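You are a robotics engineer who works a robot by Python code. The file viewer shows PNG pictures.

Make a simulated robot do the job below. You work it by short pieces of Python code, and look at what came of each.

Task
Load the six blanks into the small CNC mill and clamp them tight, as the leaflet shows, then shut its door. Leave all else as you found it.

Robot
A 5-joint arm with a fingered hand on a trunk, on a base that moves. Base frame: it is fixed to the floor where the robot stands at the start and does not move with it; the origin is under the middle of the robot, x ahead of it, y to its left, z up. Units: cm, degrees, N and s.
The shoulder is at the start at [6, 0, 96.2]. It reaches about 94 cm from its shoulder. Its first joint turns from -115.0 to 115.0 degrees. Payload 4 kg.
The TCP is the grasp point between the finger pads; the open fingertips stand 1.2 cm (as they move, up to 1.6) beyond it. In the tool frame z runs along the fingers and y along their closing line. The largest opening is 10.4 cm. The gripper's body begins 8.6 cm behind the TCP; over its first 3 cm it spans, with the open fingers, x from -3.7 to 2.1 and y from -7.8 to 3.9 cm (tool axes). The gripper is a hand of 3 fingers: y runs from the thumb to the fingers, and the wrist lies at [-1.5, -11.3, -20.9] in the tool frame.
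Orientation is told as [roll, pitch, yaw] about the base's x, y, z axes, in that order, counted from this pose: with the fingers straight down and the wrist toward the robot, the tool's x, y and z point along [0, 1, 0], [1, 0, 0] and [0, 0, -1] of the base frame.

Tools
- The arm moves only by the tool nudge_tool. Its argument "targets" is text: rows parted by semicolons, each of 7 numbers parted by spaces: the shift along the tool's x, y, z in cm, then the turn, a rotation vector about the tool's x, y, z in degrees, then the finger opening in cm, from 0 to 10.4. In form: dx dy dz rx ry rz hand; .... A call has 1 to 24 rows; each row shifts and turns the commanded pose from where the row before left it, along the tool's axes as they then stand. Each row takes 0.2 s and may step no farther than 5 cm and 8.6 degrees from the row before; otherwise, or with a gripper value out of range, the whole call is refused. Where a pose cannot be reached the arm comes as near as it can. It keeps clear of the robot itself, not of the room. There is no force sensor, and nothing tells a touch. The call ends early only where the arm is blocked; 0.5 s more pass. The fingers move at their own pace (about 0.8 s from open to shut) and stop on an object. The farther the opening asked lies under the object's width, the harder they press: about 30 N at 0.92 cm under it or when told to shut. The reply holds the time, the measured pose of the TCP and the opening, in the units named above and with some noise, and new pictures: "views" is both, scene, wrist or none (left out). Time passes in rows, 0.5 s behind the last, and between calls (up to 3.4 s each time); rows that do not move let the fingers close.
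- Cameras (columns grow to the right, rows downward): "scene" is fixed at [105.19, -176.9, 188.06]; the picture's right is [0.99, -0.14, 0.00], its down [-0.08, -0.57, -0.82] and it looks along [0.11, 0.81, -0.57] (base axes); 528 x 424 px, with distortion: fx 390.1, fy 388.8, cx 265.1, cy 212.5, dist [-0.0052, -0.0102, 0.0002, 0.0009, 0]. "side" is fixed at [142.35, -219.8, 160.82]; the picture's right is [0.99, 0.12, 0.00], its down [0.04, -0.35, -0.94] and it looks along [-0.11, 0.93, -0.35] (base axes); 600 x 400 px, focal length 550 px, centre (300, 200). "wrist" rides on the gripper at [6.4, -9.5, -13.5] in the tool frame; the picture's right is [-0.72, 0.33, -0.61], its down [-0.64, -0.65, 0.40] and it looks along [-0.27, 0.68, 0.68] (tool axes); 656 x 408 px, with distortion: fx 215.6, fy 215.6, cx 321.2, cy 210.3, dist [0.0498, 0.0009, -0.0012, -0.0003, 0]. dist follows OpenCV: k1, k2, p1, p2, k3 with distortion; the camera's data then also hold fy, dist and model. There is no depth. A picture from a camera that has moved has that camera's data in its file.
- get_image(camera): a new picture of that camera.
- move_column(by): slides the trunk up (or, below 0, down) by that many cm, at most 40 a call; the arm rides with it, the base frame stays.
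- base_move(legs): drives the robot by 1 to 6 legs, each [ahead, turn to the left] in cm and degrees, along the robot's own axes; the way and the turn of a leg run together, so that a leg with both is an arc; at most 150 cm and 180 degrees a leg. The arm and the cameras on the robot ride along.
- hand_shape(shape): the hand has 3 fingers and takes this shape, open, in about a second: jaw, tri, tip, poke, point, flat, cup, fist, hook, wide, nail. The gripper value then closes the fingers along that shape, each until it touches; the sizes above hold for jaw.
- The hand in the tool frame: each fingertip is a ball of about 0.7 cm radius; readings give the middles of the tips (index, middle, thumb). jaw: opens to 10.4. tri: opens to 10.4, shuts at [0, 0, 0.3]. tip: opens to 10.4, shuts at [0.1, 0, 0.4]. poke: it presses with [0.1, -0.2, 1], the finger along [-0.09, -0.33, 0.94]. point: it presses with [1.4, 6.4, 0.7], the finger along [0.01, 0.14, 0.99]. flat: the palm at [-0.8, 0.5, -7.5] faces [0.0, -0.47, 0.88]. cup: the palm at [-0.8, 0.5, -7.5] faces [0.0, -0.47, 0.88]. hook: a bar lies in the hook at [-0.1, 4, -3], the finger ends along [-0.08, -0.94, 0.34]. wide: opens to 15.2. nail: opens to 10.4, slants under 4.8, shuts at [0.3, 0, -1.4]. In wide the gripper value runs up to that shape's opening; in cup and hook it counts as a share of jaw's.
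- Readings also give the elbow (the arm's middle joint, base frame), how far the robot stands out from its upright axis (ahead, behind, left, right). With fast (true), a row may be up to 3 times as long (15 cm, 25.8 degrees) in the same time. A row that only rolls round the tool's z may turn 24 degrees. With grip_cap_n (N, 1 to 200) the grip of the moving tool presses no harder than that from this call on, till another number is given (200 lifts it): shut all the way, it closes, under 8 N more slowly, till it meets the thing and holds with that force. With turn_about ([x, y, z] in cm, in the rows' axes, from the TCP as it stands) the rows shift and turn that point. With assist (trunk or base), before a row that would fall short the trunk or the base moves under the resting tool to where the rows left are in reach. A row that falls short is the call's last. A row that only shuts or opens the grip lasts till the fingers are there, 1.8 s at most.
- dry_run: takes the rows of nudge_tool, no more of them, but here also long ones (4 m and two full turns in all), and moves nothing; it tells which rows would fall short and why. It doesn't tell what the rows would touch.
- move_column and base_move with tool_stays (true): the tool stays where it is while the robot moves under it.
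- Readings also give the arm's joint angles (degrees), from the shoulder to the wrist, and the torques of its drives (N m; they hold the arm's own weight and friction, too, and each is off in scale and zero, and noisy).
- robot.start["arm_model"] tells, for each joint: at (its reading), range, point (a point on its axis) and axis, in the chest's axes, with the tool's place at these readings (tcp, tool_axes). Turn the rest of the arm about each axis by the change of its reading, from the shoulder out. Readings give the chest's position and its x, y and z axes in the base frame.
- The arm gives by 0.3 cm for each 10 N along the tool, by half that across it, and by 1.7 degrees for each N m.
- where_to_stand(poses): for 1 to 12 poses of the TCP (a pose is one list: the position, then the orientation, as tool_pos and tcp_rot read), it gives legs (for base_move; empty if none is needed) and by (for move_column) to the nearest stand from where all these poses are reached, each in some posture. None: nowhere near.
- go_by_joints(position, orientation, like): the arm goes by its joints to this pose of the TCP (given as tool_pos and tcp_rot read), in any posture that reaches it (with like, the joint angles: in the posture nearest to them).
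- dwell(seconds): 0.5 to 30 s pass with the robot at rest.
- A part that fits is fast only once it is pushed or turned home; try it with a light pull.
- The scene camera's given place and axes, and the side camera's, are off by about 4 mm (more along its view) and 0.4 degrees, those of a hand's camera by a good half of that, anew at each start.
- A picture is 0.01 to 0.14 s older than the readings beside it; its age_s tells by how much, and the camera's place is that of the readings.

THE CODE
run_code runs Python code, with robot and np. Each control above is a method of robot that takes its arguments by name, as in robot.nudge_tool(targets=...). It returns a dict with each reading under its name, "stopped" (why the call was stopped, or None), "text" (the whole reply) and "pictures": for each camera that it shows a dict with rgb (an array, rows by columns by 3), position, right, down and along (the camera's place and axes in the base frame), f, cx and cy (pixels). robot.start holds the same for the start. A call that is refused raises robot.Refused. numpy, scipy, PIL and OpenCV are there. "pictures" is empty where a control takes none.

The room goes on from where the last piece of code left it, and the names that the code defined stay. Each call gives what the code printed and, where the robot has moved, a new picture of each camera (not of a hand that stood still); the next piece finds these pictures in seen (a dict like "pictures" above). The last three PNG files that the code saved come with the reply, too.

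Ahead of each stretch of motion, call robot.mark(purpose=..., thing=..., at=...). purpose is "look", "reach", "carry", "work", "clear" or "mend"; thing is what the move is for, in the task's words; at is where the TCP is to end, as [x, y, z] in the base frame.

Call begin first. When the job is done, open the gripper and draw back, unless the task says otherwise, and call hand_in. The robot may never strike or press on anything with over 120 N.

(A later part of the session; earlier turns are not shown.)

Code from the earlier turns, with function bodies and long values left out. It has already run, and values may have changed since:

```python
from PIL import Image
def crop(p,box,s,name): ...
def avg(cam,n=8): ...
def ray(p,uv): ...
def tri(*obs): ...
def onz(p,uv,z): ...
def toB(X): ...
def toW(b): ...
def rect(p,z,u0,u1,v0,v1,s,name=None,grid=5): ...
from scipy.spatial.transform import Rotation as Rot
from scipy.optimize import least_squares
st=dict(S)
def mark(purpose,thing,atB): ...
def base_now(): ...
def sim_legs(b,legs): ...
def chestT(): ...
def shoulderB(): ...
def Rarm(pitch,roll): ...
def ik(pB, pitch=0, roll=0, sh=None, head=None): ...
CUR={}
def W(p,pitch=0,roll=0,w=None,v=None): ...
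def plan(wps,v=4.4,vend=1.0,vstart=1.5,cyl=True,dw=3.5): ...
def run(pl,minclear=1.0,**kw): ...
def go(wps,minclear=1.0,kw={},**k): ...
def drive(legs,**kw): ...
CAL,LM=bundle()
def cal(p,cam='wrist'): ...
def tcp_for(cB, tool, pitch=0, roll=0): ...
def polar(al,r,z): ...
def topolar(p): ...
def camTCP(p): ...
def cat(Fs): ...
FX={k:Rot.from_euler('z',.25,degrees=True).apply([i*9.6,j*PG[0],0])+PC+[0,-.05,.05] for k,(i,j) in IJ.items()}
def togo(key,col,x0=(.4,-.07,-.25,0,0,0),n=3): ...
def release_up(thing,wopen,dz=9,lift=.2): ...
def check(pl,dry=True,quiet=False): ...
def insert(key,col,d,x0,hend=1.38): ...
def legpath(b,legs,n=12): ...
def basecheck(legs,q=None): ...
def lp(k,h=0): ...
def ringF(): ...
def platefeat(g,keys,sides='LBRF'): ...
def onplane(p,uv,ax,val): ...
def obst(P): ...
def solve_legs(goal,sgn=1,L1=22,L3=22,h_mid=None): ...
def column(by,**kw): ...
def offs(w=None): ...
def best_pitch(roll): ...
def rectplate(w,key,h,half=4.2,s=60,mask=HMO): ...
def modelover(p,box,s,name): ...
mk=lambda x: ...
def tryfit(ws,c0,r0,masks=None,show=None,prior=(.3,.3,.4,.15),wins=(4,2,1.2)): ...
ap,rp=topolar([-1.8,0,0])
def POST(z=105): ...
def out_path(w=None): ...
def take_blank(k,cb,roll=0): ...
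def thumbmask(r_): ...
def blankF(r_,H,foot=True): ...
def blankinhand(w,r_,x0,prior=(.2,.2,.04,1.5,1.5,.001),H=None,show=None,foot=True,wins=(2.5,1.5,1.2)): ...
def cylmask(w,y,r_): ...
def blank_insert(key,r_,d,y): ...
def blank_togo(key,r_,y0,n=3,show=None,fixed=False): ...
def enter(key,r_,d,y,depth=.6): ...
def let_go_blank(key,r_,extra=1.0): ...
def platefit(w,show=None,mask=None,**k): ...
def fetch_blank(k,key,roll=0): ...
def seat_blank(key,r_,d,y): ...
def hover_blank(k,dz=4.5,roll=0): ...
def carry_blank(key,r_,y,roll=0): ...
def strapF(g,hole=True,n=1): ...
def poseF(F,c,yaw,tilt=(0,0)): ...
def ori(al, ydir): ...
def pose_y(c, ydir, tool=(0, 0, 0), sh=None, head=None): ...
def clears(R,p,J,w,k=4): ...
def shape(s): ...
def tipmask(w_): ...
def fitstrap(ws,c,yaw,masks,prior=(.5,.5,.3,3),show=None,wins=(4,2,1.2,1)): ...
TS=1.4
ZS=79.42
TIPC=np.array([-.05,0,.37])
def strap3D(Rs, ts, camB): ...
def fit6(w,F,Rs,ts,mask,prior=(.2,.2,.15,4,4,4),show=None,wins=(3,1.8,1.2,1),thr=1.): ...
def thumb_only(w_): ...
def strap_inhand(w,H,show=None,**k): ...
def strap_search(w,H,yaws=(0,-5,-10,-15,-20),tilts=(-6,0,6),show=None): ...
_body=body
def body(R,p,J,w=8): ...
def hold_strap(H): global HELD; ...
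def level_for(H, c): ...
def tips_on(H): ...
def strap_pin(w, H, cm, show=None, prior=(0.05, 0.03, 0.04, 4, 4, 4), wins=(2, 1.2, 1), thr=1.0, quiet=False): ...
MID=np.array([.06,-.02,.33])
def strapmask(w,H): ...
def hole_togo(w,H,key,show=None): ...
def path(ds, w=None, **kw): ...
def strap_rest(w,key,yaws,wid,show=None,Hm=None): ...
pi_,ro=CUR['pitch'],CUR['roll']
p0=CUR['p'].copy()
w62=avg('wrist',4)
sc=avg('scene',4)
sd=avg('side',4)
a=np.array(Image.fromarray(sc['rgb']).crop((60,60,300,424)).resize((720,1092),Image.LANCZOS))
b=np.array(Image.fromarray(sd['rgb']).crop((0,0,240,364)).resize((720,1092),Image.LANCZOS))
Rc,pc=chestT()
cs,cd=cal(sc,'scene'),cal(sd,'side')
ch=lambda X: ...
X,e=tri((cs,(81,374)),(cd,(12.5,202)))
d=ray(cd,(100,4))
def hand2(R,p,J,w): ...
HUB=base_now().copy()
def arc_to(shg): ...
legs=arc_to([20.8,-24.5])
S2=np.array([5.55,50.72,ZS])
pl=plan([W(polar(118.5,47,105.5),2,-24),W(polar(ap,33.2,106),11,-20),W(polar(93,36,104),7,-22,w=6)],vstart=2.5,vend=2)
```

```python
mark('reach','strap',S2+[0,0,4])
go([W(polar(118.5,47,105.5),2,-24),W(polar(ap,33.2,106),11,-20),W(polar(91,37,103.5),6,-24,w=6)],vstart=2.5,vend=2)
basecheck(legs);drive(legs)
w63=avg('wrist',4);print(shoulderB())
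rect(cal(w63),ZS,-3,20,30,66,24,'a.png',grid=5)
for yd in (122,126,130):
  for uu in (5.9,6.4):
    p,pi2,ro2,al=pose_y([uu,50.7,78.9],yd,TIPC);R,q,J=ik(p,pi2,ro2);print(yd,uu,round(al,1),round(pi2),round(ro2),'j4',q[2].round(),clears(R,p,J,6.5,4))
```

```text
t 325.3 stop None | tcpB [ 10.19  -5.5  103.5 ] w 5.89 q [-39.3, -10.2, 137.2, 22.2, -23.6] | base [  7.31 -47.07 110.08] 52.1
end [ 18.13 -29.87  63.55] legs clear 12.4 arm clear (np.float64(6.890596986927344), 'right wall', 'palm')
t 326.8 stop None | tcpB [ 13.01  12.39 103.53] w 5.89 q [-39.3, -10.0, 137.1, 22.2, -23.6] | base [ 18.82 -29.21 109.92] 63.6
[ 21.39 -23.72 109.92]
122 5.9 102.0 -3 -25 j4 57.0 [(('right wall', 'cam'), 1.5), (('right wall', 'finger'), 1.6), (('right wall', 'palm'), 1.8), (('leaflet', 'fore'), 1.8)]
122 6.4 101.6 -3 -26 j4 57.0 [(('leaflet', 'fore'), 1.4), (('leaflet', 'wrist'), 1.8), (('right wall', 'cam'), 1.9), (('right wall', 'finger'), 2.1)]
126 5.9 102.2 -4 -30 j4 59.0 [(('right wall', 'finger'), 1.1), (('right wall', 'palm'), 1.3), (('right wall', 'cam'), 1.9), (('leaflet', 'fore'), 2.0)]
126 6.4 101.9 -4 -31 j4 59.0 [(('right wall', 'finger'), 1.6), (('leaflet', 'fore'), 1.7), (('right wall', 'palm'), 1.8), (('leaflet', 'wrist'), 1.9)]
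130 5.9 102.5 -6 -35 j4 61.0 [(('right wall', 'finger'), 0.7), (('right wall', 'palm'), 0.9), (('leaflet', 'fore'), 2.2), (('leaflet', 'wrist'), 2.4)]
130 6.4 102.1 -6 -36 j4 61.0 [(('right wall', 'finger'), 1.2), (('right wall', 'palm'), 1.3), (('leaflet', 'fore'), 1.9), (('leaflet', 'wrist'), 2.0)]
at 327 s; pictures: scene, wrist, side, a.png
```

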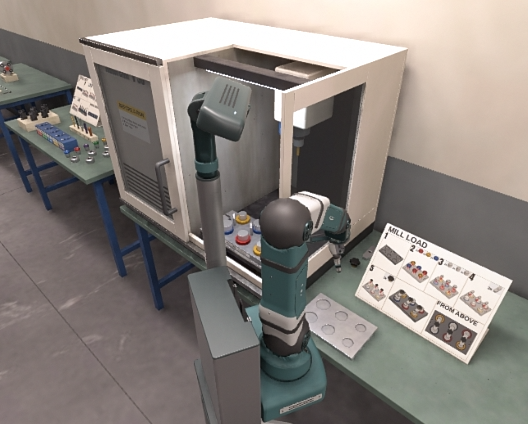

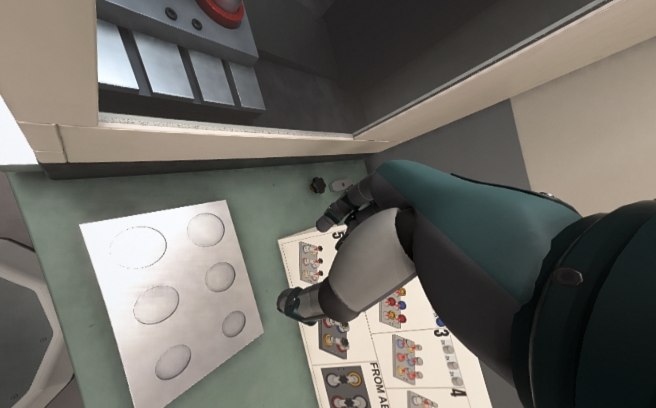

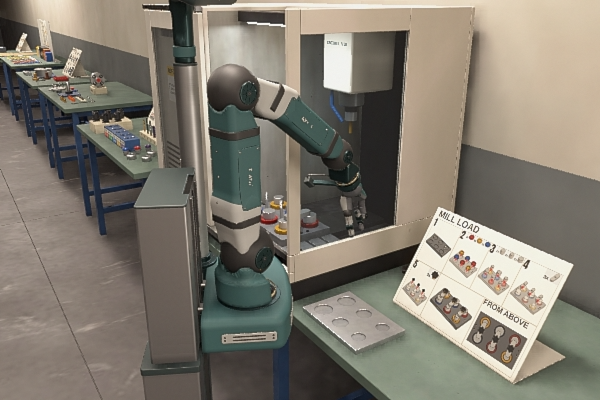

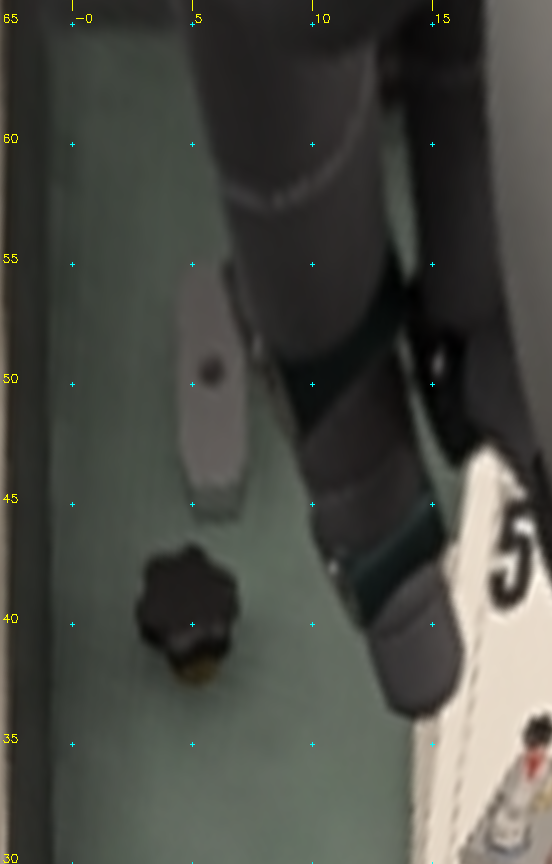

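```python
YD=126;g,pi_,ro,al=pose_y([6.1,50.6,ZS+3.2],YD,TIPC);a_,r_=topolar(g);print(g,a_,r_)
pl=plan([W(polar(101.2,52,95),0,-28),W(polar(a_,r_-10,88.5),pi_,ro,w=7.5),W(polar(a_,r_-2,85),pi_,ro,w=8.6),W(g,pi_,ro,v=1.6)],vend=.8);print(check(pl))
for i,k in enumerate(pl): print(i,k['p'].round(1),round(k['w'],1),clears(k['R'],k['p'],k['J'],k['w'],3))
```

```text
[ 5.96 50.5  82.95] 101.7400922139703 75.80704241744746
13 rows; q [-39.  -6.  61.   0. -30.] [-38.  65. 136.  19. -24.] ok clear 1.0 ('right wall', 'finger', 12) every row is in reach
(True, np.float64(1.0265361889530973))
0 [ 12.8  14.1 102.4] 6.0 [(('right wall', 'cam'), 8.3), (('right wall', 'finger'), 8.7), (('right wall', 'palm'), 8.7)]
1 [ 12.6  17.2 100.5] 6.0 [(('right wall', 'cam'), 8.1), (('right wall', 'finger'), 8.3), (('right wall', 'palm'), 8.4)]
2 [12.2 21.  98.4] 6.0 [(('right wall', 'cam'), 7.7), (('right wall', 'finger'), 7.9), (('right wall', 'palm'), 8.0)]
3 [11.7 24.8 96.3] 6.0 [(('leaflet', 'finger'), 5.7), (('right wall', 'cam'), 7.3), (('right wall', 'finger'), 7.4)]
4 [11.  28.6 94.3] 6.0 [(('leaflet', 'finger'), 3.4), (('right wall', 'finger'), 6.6), (('leaflet', 'thumb'), 6.7)]
5 [10.1 32.4 92.4] 6.3 [(('leaflet', 'thumb'), 2.8), (('leaflet', 'finger'), 4.7), (('right wall', 'finger'), 5.6)]
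6 [ 9.1 36.2 90.6] 6.9 [(('leaflet', 'thumb'), 1.6), (('right wall', 'finger'), 4.4), (('right wall', 'palm'), 4.6)]
7 [ 8.1 40.  88.8] 7.4 [(('leaflet', 'wrist'), 3.1), (('right wall', 'finger'), 3.4), (('right wall', 'palm'), 3.7)]
8 [ 7.3 43.9 87.2] 8.0 [(('right wall', 'finger'), 2.5), (('leaflet', 'wrist'), 2.6), (('right wall', 'palm'), 2.9)]
9 [ 6.7 46.9 86. ] 8.5 [(('right wall', 'finger'), 1.8), (('right wall', 'palm'), 2.3), (('leaflet', 'wrist'), 2.6)]
10 [ 6.4 48.6 84.9] 8.6 [(('right wall', 'finger'), 1.4), (('right wall', 'palm'), 1.9), (('leaflet', 'wrist'), 2.4)]
11 [ 6.1 49.8 83.9] 8.6 [(('right wall', 'finger'), 1.2), (('right wall', 'palm'), 1.7), (('right wall', 'cam'), 2.3)]
12 [ 6.  50.5 83. ] 8.6 [(('right wall', 'finger'), 1.0), (('right wall', 'palm'), 1.5), (('right wall', 'cam'), 2.1)]
at 327 s; pictures: scene, wrist, side
```

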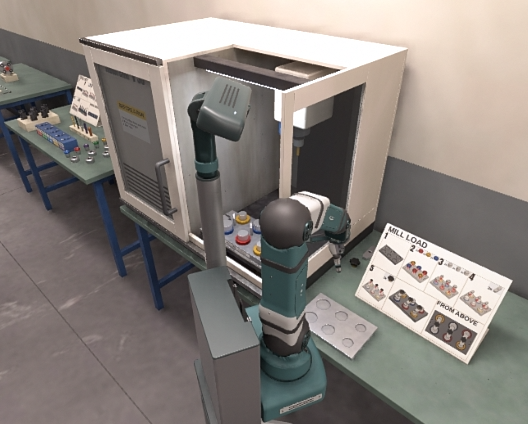

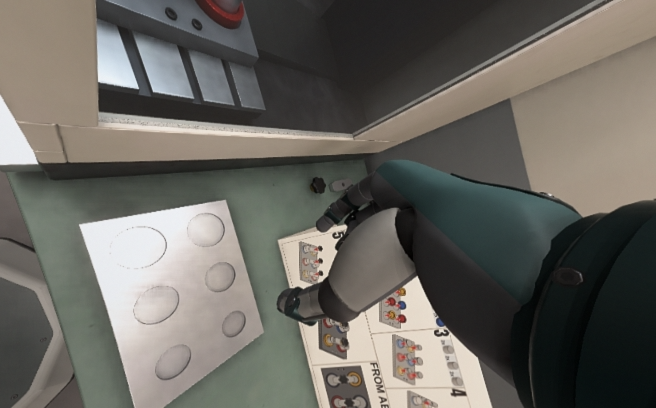

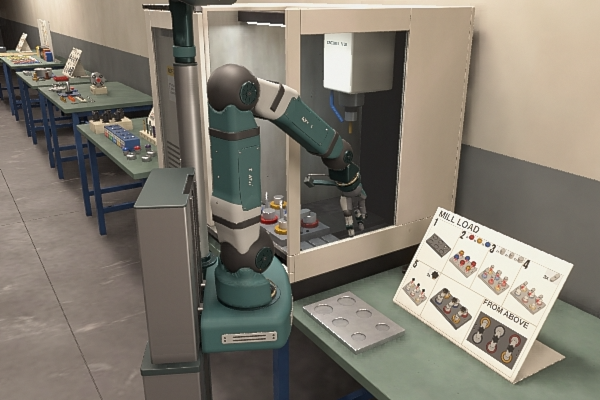

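```python
WIN=[W(polar(103.8,52,95),0,-28),W(polar(103.4,r_-13,89.8),pi_,ro,w=7),W(polar(a_,r_-2,85),pi_,ro,w=8.6),W(g,pi_,ro,v=1.6)]
pl=plan(WIN,vend=.8);print(check(pl));print([clears(k['R'],k['p'],k['J'],k['w'],1)[0] for k in pl])
mark('reach','strap',g);run(pl,minclear=.9)
w64=avg('wrist',5);print('offs',offs(w64),st['joint torques'][:4],st['fingertips'])
x,e=fitstrap([w64],S2,91.5,[tipmask(8.6)],prior=(.5,.5,.15,3),show='b.png');print(x,e);S2=x
crop(w64,(200,130,420,350),4.5,'a.png')
sd=avg('side',6);sc=avg('scene',6)
Image.fromarray(np.hstack([np.array(Image.fromarray(sd['rgb']).crop((350,150,470,290)).resize((720,840),Image.LANCZOS)),np.array(Image.fromarray(sc['rgb']).crop((310,160,430,300)).resize((720,840),Image.LANCZOS))])).save('c.png')
```

```text
13 rows; q [-40.  -6.  61.  -1. -30.] [-38.  65. 136.  19. -24.] ok clear 1.0 ('right wall', 'finger', 12) every row is in reach
(True, np.float64(1.026536188953099))
[(('right wall', 'cam'), 8.0), (('right wall', 'finger'), 7.3), (('right wall', 'finger'), 6.2), (('right wall', 'finger'), 5.1), (('right wall', 'finger'), 4.1), (('right wall', 'finger'), 3.2), (('right wall', 'finger'), 2.3), (('right wall', 'finger'), 1.7), (('right wall', 'finger'), 1.7), (('right wall', 'finger'), 1.6), (('right wall', 'finger'), 1.4), (('right wall', 'finger'), 1.2), (('right wall', 'finger'), 1.0)]
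t 330.0 stop None | tcpB [ 6.06 50.36 82.97] w 8.59 q [-38.3, 64.9, 61.1, 12.8, -30.5] | base [ 18.79 -29.26 110.11] 63.6
offs [-0.02 -0.14  0.06] [-0.29, -28.82, -0.86, -6.94] [[-0.04, 5.05, 0.39], [-0.95, -0.27, -4.79], [0.0, -5.15, 0.28]]
[ 5.65 50.49 79.48 91.46] (103, 0.1)
at 330 s; pictures: scene, wrist, side, b.png, a.png, c.png
```

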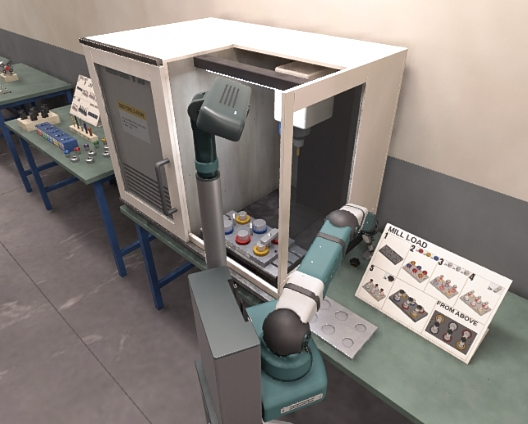

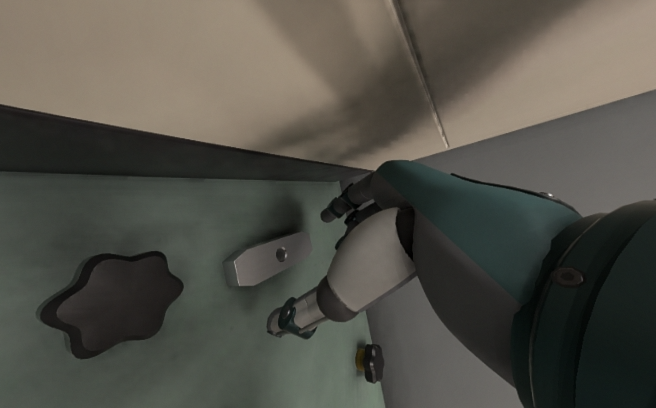

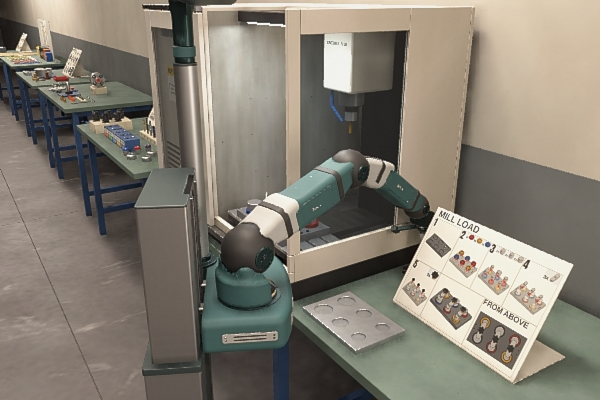

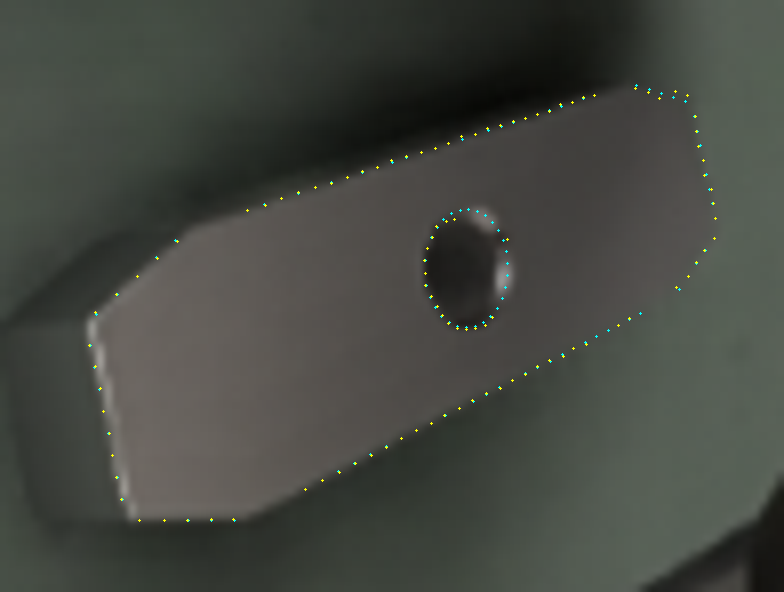

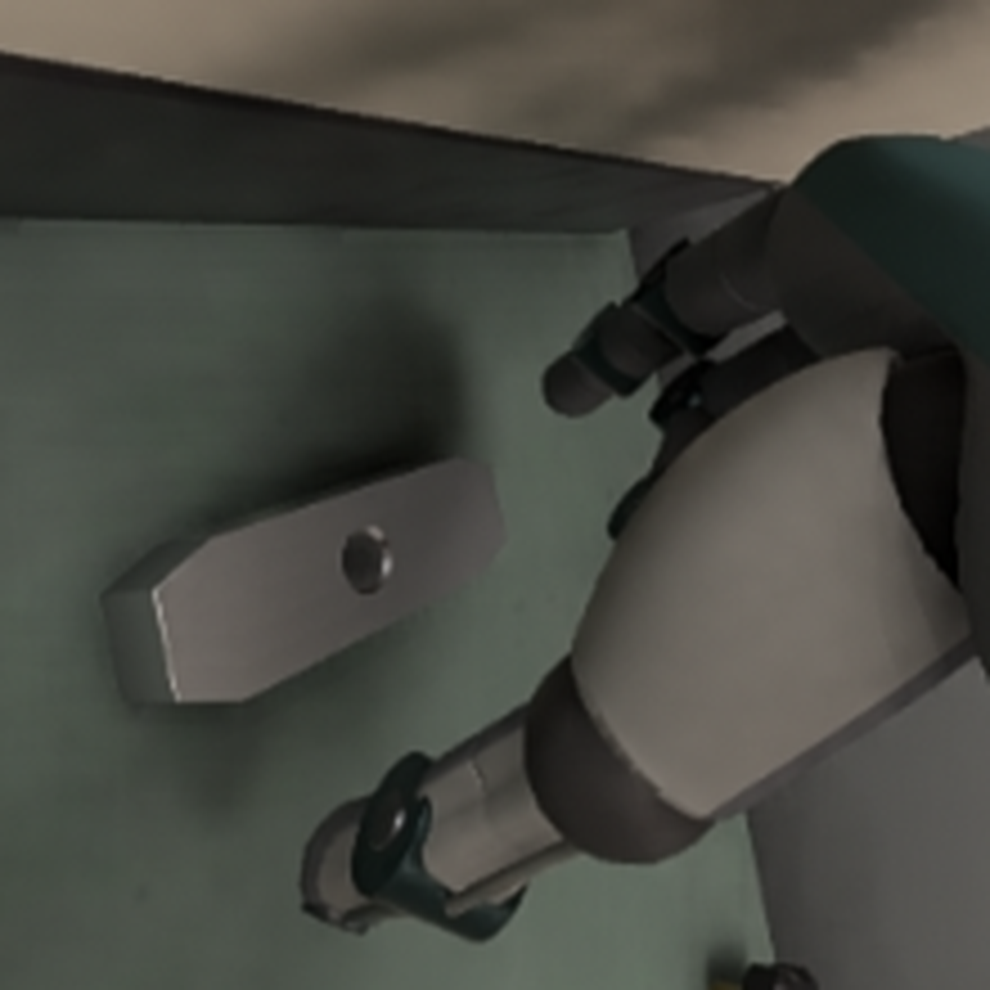

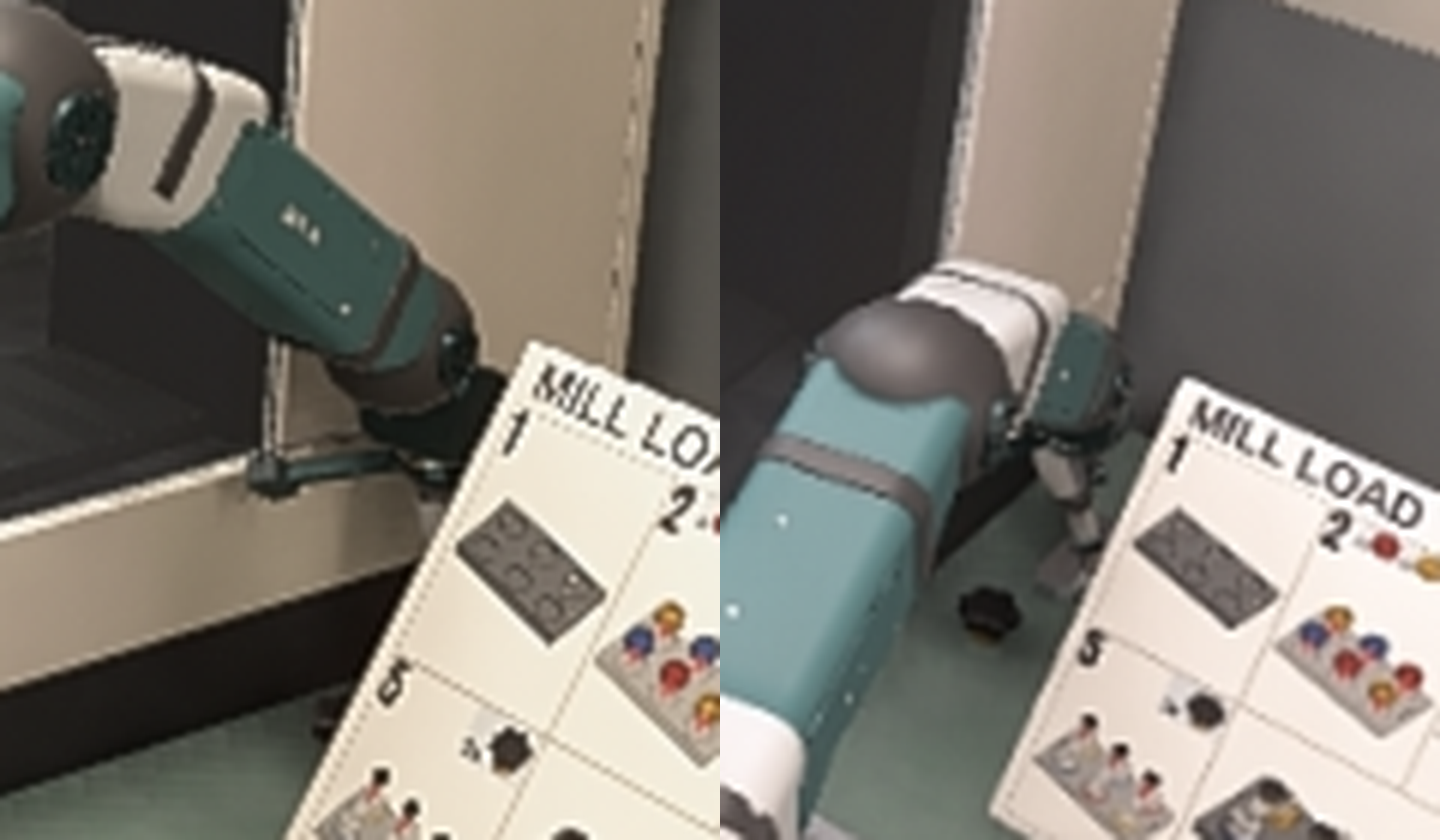

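```python
g=tcp_for([5.95,50.5,ZS-.5],TIPC,pi_,ro);mark('reach','strap',g)
go([W(g+[0,0,1.2],pi_,ro,v=1.8),W(g,pi_,ro,v=1,w=7.9)],vend=.5,minclear=.8)
w65=avg('wrist',3);print('offs',offs(w65),st['joint torques'][:4])
x,e=fitstrap([w65],S2[:3],S2[3],[tipmask(7.9)],prior=(.3,.3,.1,2));R,pa=camTCP(w65);print(x,e,'tips rel',[ (pa+R@np.array(t)-x[:3]).round(2) for t in st['fingertips']])
crop(w65,(230,170,400,330),6,'a.png')
```

```text
t 331.1 stop None | tcpB [ 5.87 50.55 79.12] w 8.35 q [-38.4, 69.8, 58.1, 11.0, -30.5] | base [ 18.79 -29.26 110.11] 63.6
offs [ 0.02  0.21 -0.01] [-0.19, -28.88, -0.76, -6.8]
[ 5.78 50.59 79.53 91.66] (86, 0.11) tips rel [array([-2.61,  3.86, -0.66]), array([-0.35, -0.76,  4.6 ]), array([ 2.68, -3.37, -0.49])]
at 331 s; pictures: scene, wrist, side, a.png
```

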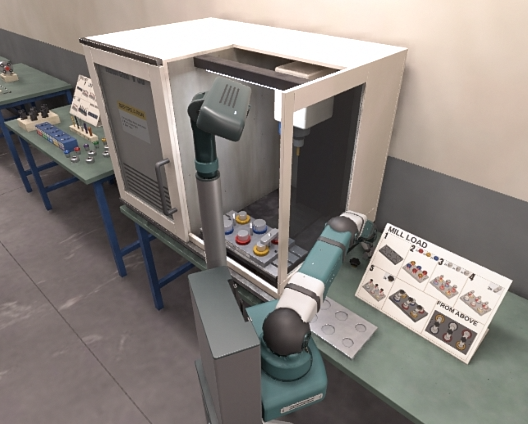

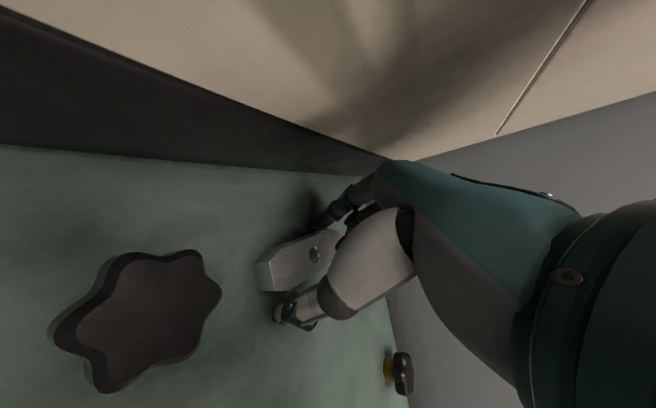

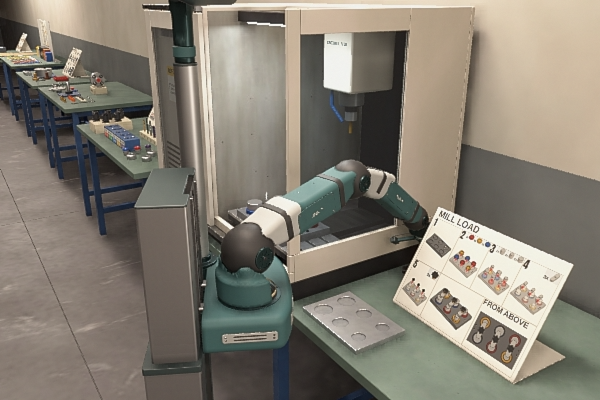

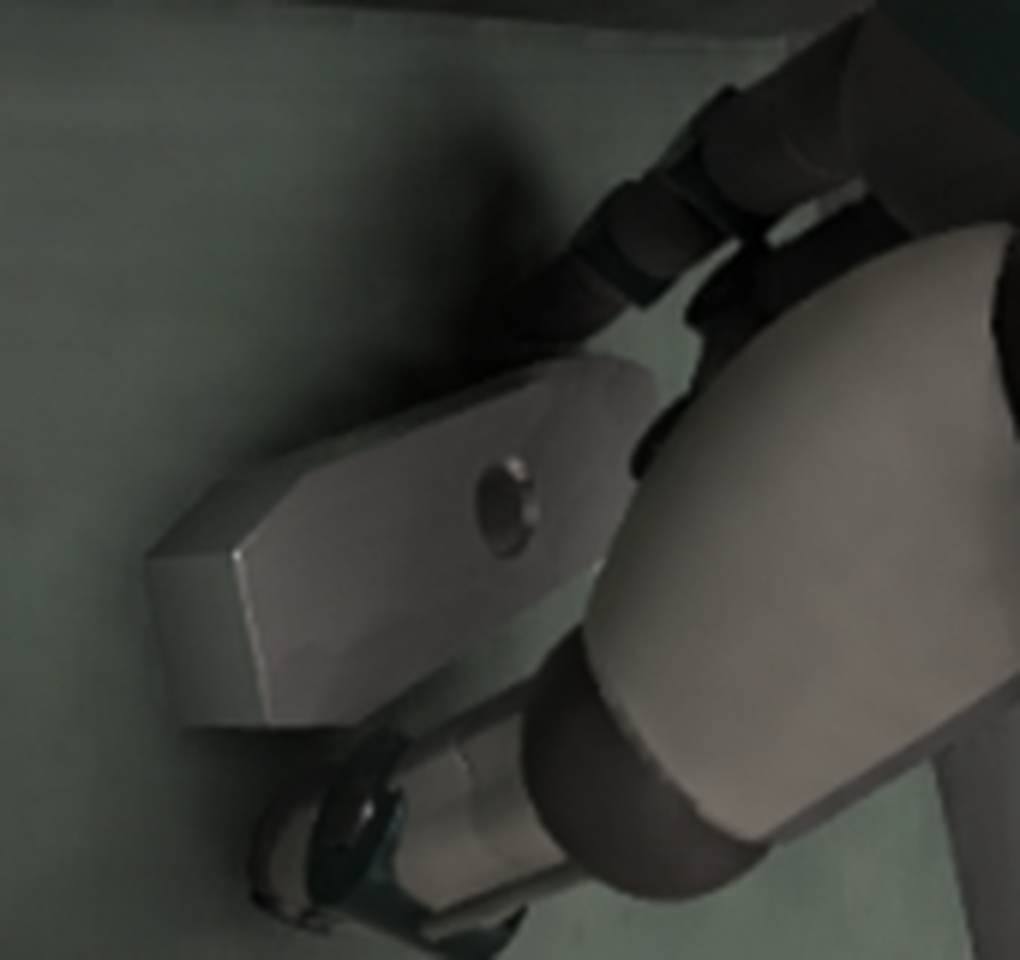

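```python
mark('work','strap',CUR['p']+[0,-.2,0])
path([[0,-.2,0,pi_,ro,w_] for w_ in (6.8,5.8,4.9,4.1,3.4,2.7,2.0,1.6,1.6,1.6)],grip_cap_n=16)
w66=avg('wrist',4);print(st['joint torques'][:4],st['fingertips']);crop(w66,(230,170,400,330),6,'a.png')
```

```text
t 334.7 stop None | tcpB [ 5.88 50.32 79.28] w 2.62 q [-38.4, 69.4, 58.6, 10.8, -30.5] | base [ 18.79 -29.26 110.11] 63.6
[0.64, -27.78, -0.74, -7.29] [[-0.05, 2.07, 0.34], [-0.82, -0.13, -5.86], [0.13, -1.9, 0.29]]
at 335 s; pictures: scene, wrist, side, a.png
```

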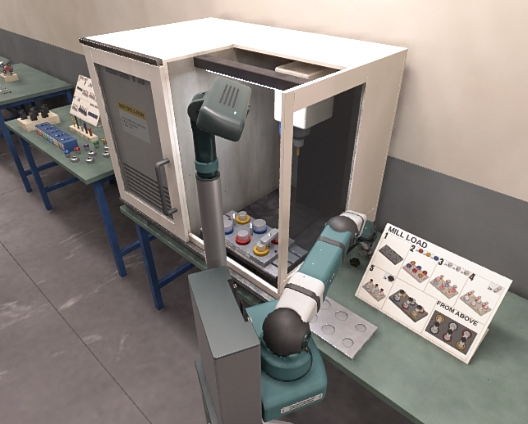

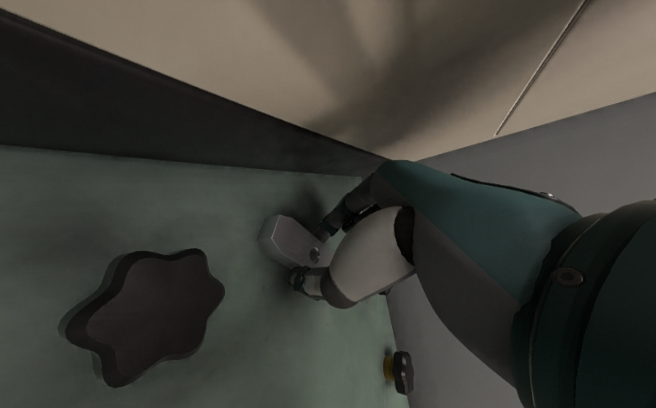

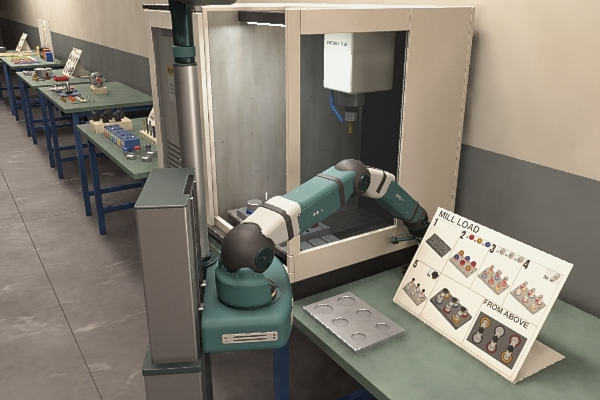

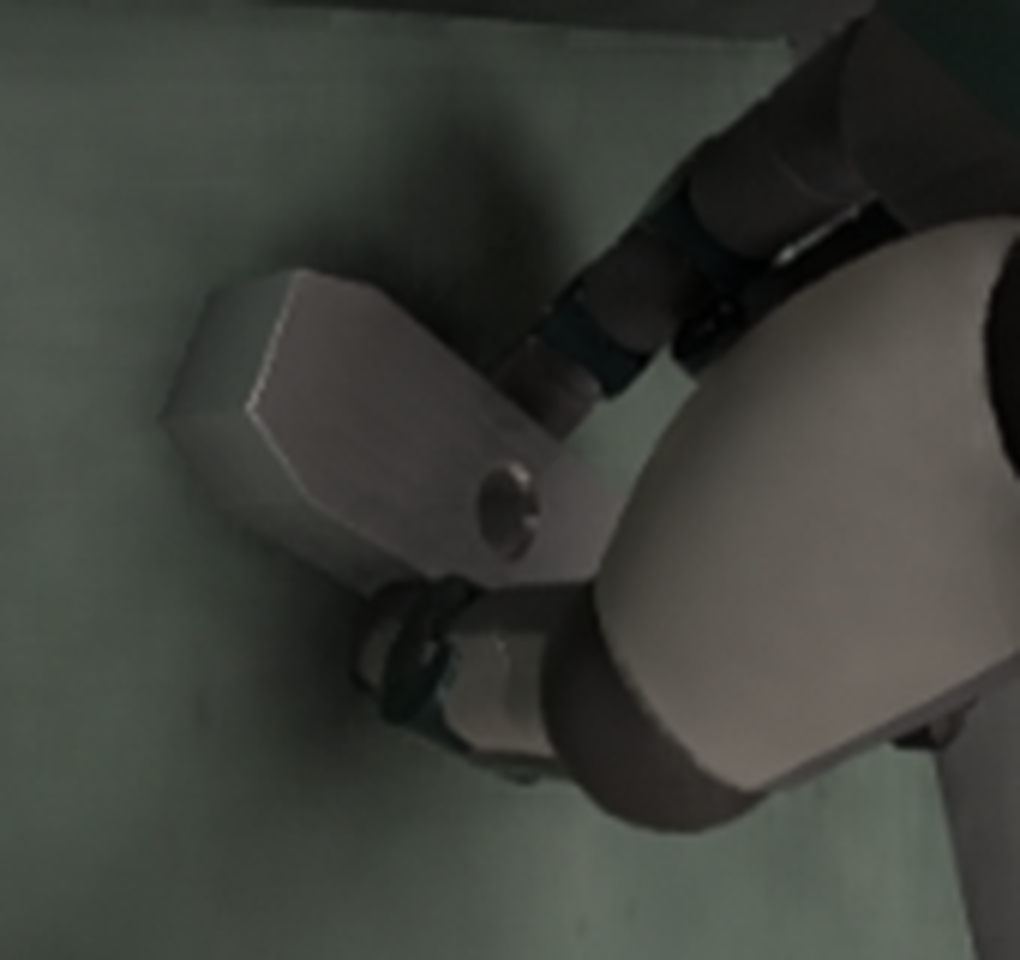

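```python
R,pa=camTCP(w66);H=(R.T@Rot.from_euler('z',50,degrees=True).as_matrix(),np.array([-.1,0,-.15]))
H=strap_search(w66,H,yaws=(4,0,-4),tilts=(0,),show='b.png');tips_on(H);hold_strap(H)
T=(np.array(st['fingertips'])[[0,2]]-H[1])@H[0];cm=T.mean(0);print(cm);assert abs(cm[0])<.45 and cm[2]<-.35
a_,r_=topolar(CUR['p']);mark('carry','strap',FX['SM']+[0,0,5])
pl=plan([W(CUR['p']+[.05,-.1,1.3],pi_,ro,v=1),W(polar(a_,r_-1.5,85.5),pi_,ro),W(polar(103.2,r_-13,90),pi_,ro),W(polar(103.6,52,96),0,-28),W(polar(102.5,37,104),6,-26)],vstart=.5,vend=1.5);print(check(pl));print([clears(k['R'],k['p'],k['J'],k['w'],1)[0] for k in pl])
```

```text
strap in tool [-0.07 -0.08 -0.2 ] moved [ 0.   -0.   -0.01] [0.1 0.1 0. ] | yaw 51.0 tilt (about long, cross)  [-0.  -0.4] z 79.54 (110, 0.17)
tips in strap frame [[ 0.71  2.04 -0.53]
 [-0.5  -1.75 -0.52]]
[ 0.1   0.14 -0.52]
14 rows; q [-40. -11.  61.  -1. -30.] [-38.  68. 137.  23. -26.] ok clear 1.4 ('right wall', 'palm', 0) every row is in reach
(True, np.float64(1.375435349194659))
[(('right wall', 'palm'), 1.4), (('right wall', 'palm'), 1.4), (('right wall', 'palm'), 1.5), (('right wall', 'palm'), 1.8), (('right wall', 'palm'), 2.0), (('right wall', 'palm'), 2.4), (('right wall', 'palm'), 3.0), (('leaflet', 'load'), 2.2), (('leaflet', 'load'), 3.2), (('right wall', 'palm'), 5.5), (('right wall', 'palm'), 6.6), (('right wall', 'palm'), 7.7), (('right wall', 'cam'), 8.5), (('right wall', 'cam'), 8.9)]
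at 335 s; pictures: scene, wrist, side, b.png
```

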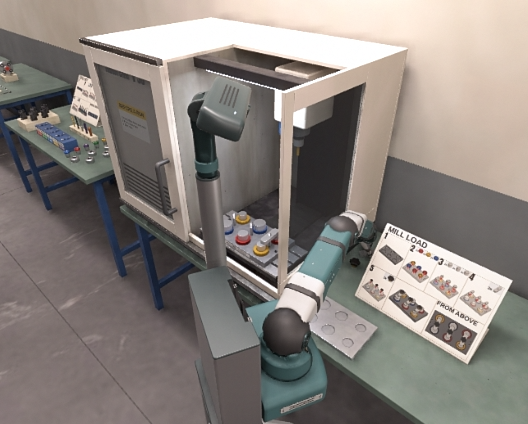

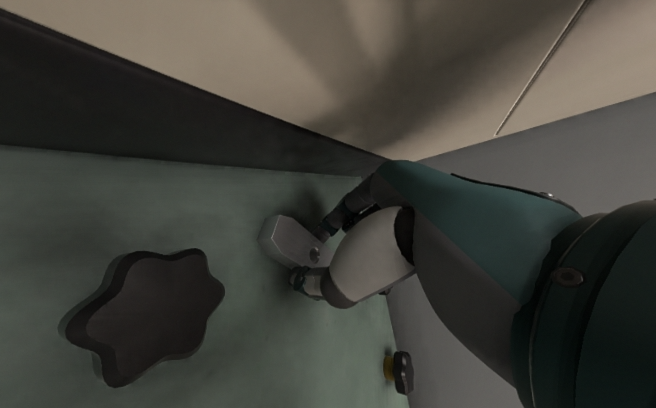

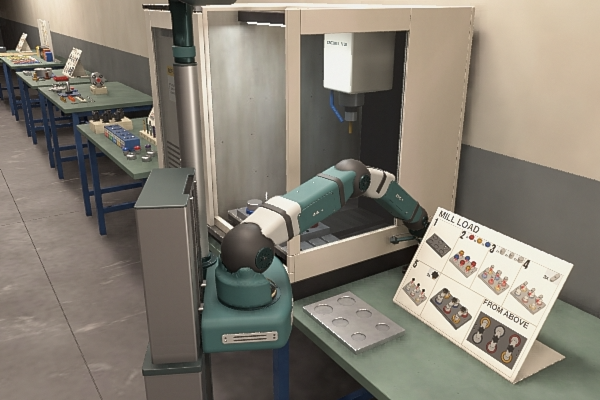

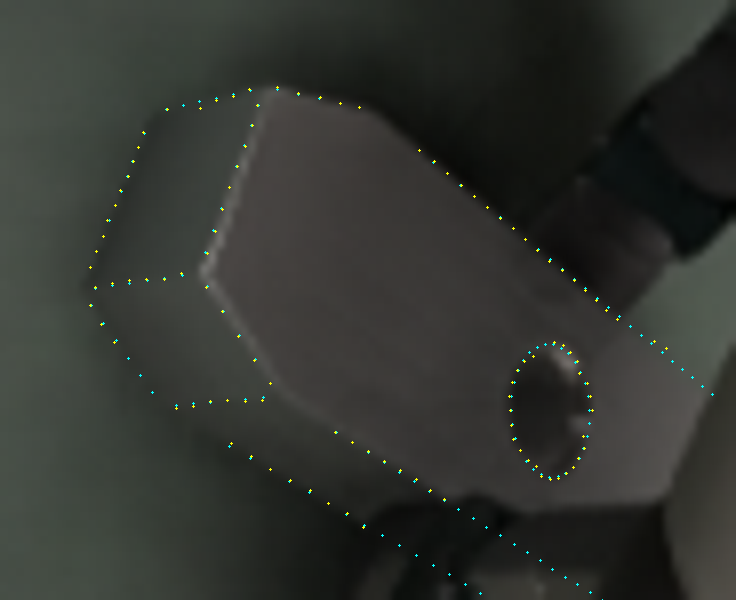

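```python
pl=plan([W(CUR['p']+[.05,-.1,1.3],pi_,ro,v=1),W(polar(a_,r_-1.5,85.5),pi_,ro),W(polar(103.6,r_-13,90),pi_,ro),W(polar(104.2,52,96),0,-28),W(polar(102.5,37,104),6,-26)],vstart=.5,vend=1.5)
run(pl,minclear=1.2)
w67=avg('wrist',4);H=strap_search(w67,H,yaws=(0,-5,-10),tilts=(-5,0,5),show='b.png');tips_on(H);hold_strap(H)
for key in ('SM','SL'):
    for shg in ([11,-42.3],[18,-39],[24,-35],[27,-33]):
        sh=np.array(shg+[110.]);x=least_squares(lambda x:(Rarm(*x)@H[0])[2,:2],[CUR['pitch'],CUR['roll']]).x
        R,q,J=ik(FX[key]+[0,0,5],*x,sh,90);Rs=R@H[0];print(key,shg,x.round(1),'yaw %.1f'%np.degrees(np.arctan2(Rs[1,0],Rs[0,0])),'post dist %.1f'%np.hypot(shg[0]+1.8,shg[1]),clears(R,FX[key]+[0,0,5],J,3,2))
```

```text
t 338.0 stop None | tcpB [ 13.43  12.22 103.88] w 2.51 q [-38.9, -10.9, 137.2, 22.4, -26.2] | base [ 18.79 -29.26 110.11] 63.6
strap in tool [-0.11  0.03 -0.04] moved [-0.    0.01  0.01] [-0.  0. -0.] | yaw 45.9 tilt (about long, cross)  [-8.4  7.1] z 104.04 (105, 0.1)
tips in strap frame [[ 0.32  1.89 -0.4 ]
 [-0.48 -1.92 -0.31]]
SM [11, -42.3] [ -5.1 -28.1] yaw 70.5 post dist 44.2 [(('right wall', 'fore'), 9.2), (('sill', 'load'), 10.3)]
SM [18, -39] [ -5.1 -28.1] yaw 76.8 post dist 43.7 [(('right wall', 'fore'), 6.3), (('sill', 'load'), 10.2)]
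SM [24, -35] [ -5.1 -28.1] yaw 82.6 post dist 43.5 [(('right wall', 'fore'), 3.6), (('sill', 'load'), 10.2)]
SM [27, -33] [ -5.1 -28.1] yaw 85.5 post dist 43.8 [(('right wall', 'fore'), 2.3), (('sill', 'load'), 10.1)]
SL [11, -42.3] [ -5.1 -28.1] yaw 76.7 post dist 44.2 [(('left wall', 'finger'), 9.0), (('left wall', 'palm'), 9.4)]
SL [18, -39] [ -5.1 -28.1] yaw 82.3 post dist 43.7 [(('left wall', 'finger'), 9.0), (('left wall', 'palm'), 9.5)]
SL [24, -35] [ -5.1 -28.1] yaw 87.5 post dist 43.5 [(('right wall', 'fore'), 7.1), (('left wall', 'finger'), 9.0)]
SL [27, -33] [ -5.1 -28.1] yaw 90.0 post dist 43.8 [(('right wall', 'fore'), 5.5), (('left wall', 'finger'), 9.1)]
at 338 s; pictures: scene, wrist, side, b.png
```

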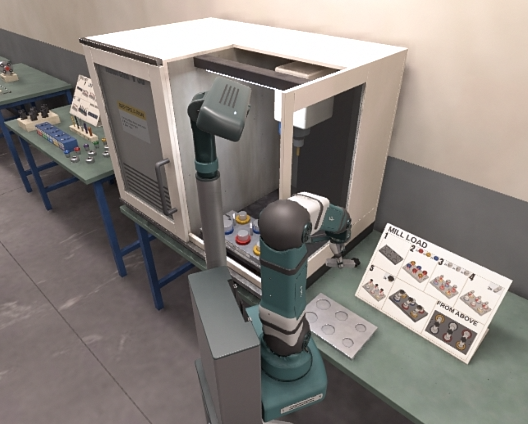

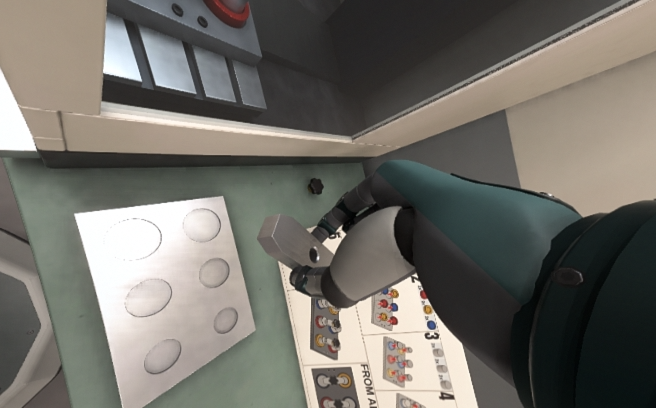

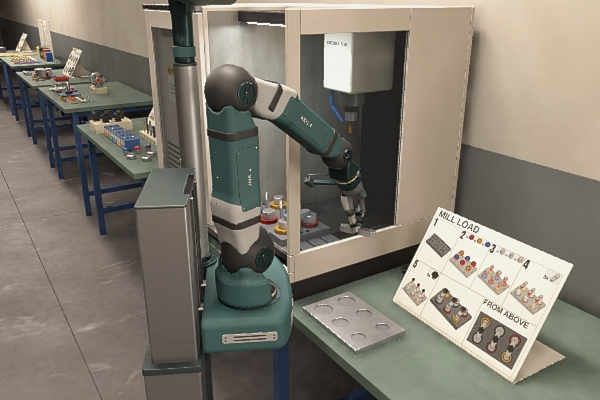

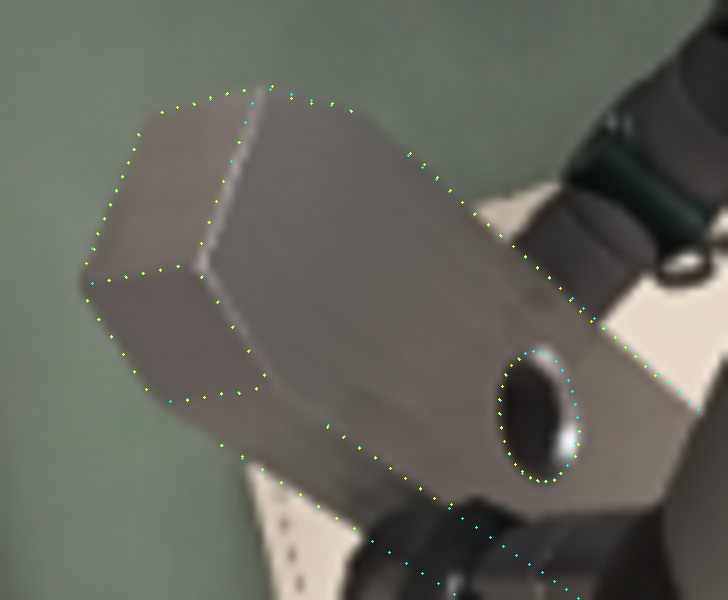

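```python
legs=[[-19,5]];basecheck(legs);mark('carry','strap',FX['SM']+[0,0,7.5]);drive(legs)
ap=topolar([-1.8,0,0])[0];print(shoulderB(),topolar([-1.8,0,0]),topolar(CUR['p']))
w68=avg('wrist',4);H=strap_search(w68,H,yaws=(0,-4),tilts=(0,),show='b.png');tips_on(H);hold_strap(H)
g,p2,r2,yw=level_for(H,FX['SM']+[0,0,6.1+TS+1.0]);print(g,p2,r2,yw);al,r=topolar(g)
pl=plan([W(polar(ap+1,33.5,106),11,-27),W(polar(al-3,48,105.5),0,r2),W(polar(al,r-3,103.5),p2,r2),W(g,p2,r2,v=1.6)],vstart=1.5,vend=.5);print(check(pl));print([clears(k['R'],k['p'],k['J'],k['w'],1)[0] for k in pl])
```

```text
end [ 11.1  -46.62  68.6 ] legs clear 12.4 arm clear (np.float64(-0.3416766525316657), 'right wall', 'palm')
t 339.6 stop None | tcpB [  2.28  -5.63 103.93] w 2.48 q [-38.7, -10.7, 137.1, 22.4, -26.3] | base [ 11.   -46.57 110.07] 68.5
[ 13.17 -40.98 110.07] (np.float64(110.06834338702909), np.float64(43.63170824057531)) (np.float64(107.22614220156014), np.float64(36.877519963916875))
strap in tool [-0.08  0.02 -0.07] moved [ 0.   -0.   -0.01] [0. 0. 0.] | yaw 49.9 tilt (about long, cross)  [-8.3  7.3] z 103.98 (103, 0.15)
tips in strap frame [[ 0.33  1.89 -0.43]
 [-0.41 -1.73 -0.31]]
[-27.59  12.96 100.86] -4.962366265450572 -28.87875072205976 72.41699059632847
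14 rows; q [-59. -16.  86.  16. -29.] [-40.  35. 137.  33. -27.] ok clear 2.5 ('right wall', 'load', 3) every row is in reach
(True, np.float64(2.5445695068515954))
[(('right wall', 'finger'), 2.6), (('right wall', 'finger'), 4.9), (('right wall', 'load'), 3.7), (('right wall', 'load'), 2.5), (('right wall', 'load'), 5.0), (('right wall', 'wrist'), 6.9), (('right wall', 'wrist'), 7.4), (('right wall', 'fore'), 7.9), (('right wall', 'fore'), 8.2), (('right wall', 'fore'), 8.4), (('right wall', 'fore'), 8.4), (('right wall', 'fore'), 8.3), (('right wall', 'fore'), 8.3), (('right wall', 'fore'), 8.3)]
at 340 s; pictures: scene, wrist, side, b.png
```

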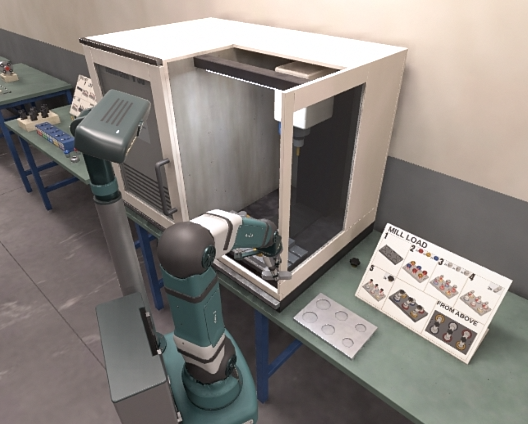

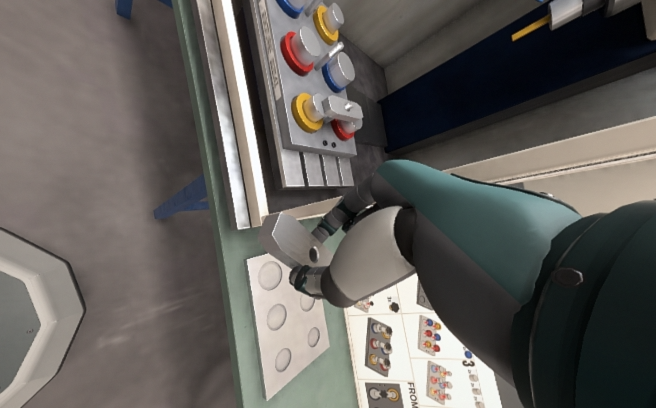

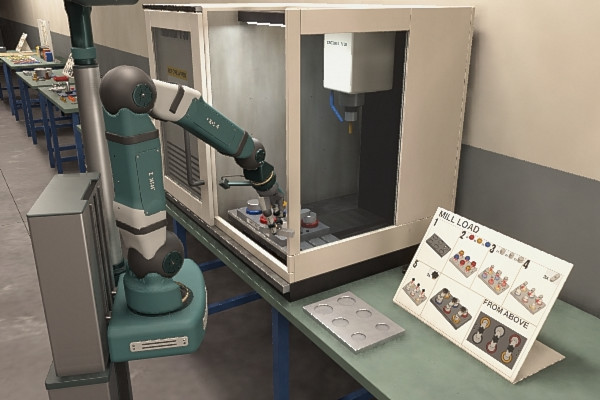

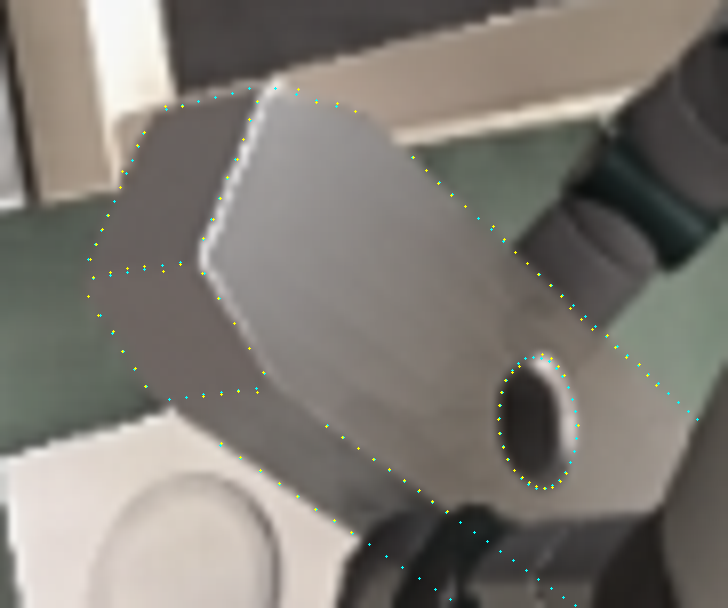

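```python
def safe_drive(legs,margin=2.,**kw):
    dl,cl=basecheck(legs);assert dl>1.5 and cl>margin,('not driven',dl,cl);drive(legs,**kw)
mark('carry','strap',g);run(pl)
T=(np.array(st['fingertips'])[[0,2]]-H[1])@H[0];cm=(MID-H[1])@H[0];print(cm)
w69=avg('wrist',4);H,cm=strap_pin(w69,H,cm,show='b.png',wins=(3,1.5,1),prior=(.08,.05,.06,4,4,4));d,P,up=hole_togo(w69,H,'SM',show='c.png')
```

```text
t 342.8 stop None | tcpB [-27.74  13.02 100.82] w 2.46 q [-58.5, 34.7, 85.8, 17.4, -28.7] | base [ 11.   -46.56 109.95] 68.6
[-0.01 -0.03 -0.42]
pinch at [ 0.12 -0.01 -0.36] turned [ 0.1  4.6 -1.4] | yaw 70.8 tilt [0.1 4.6] (111, 0.35)
SM hole foot to stud top [ 0.22  0.23 -0.96] plate [ 0.05 -0.    0.17 -0.31 -0.41  0.3 ] (301, 0.23)
at 343 s; pictures: scene, wrist, side, b.png, c.png, a.png
```

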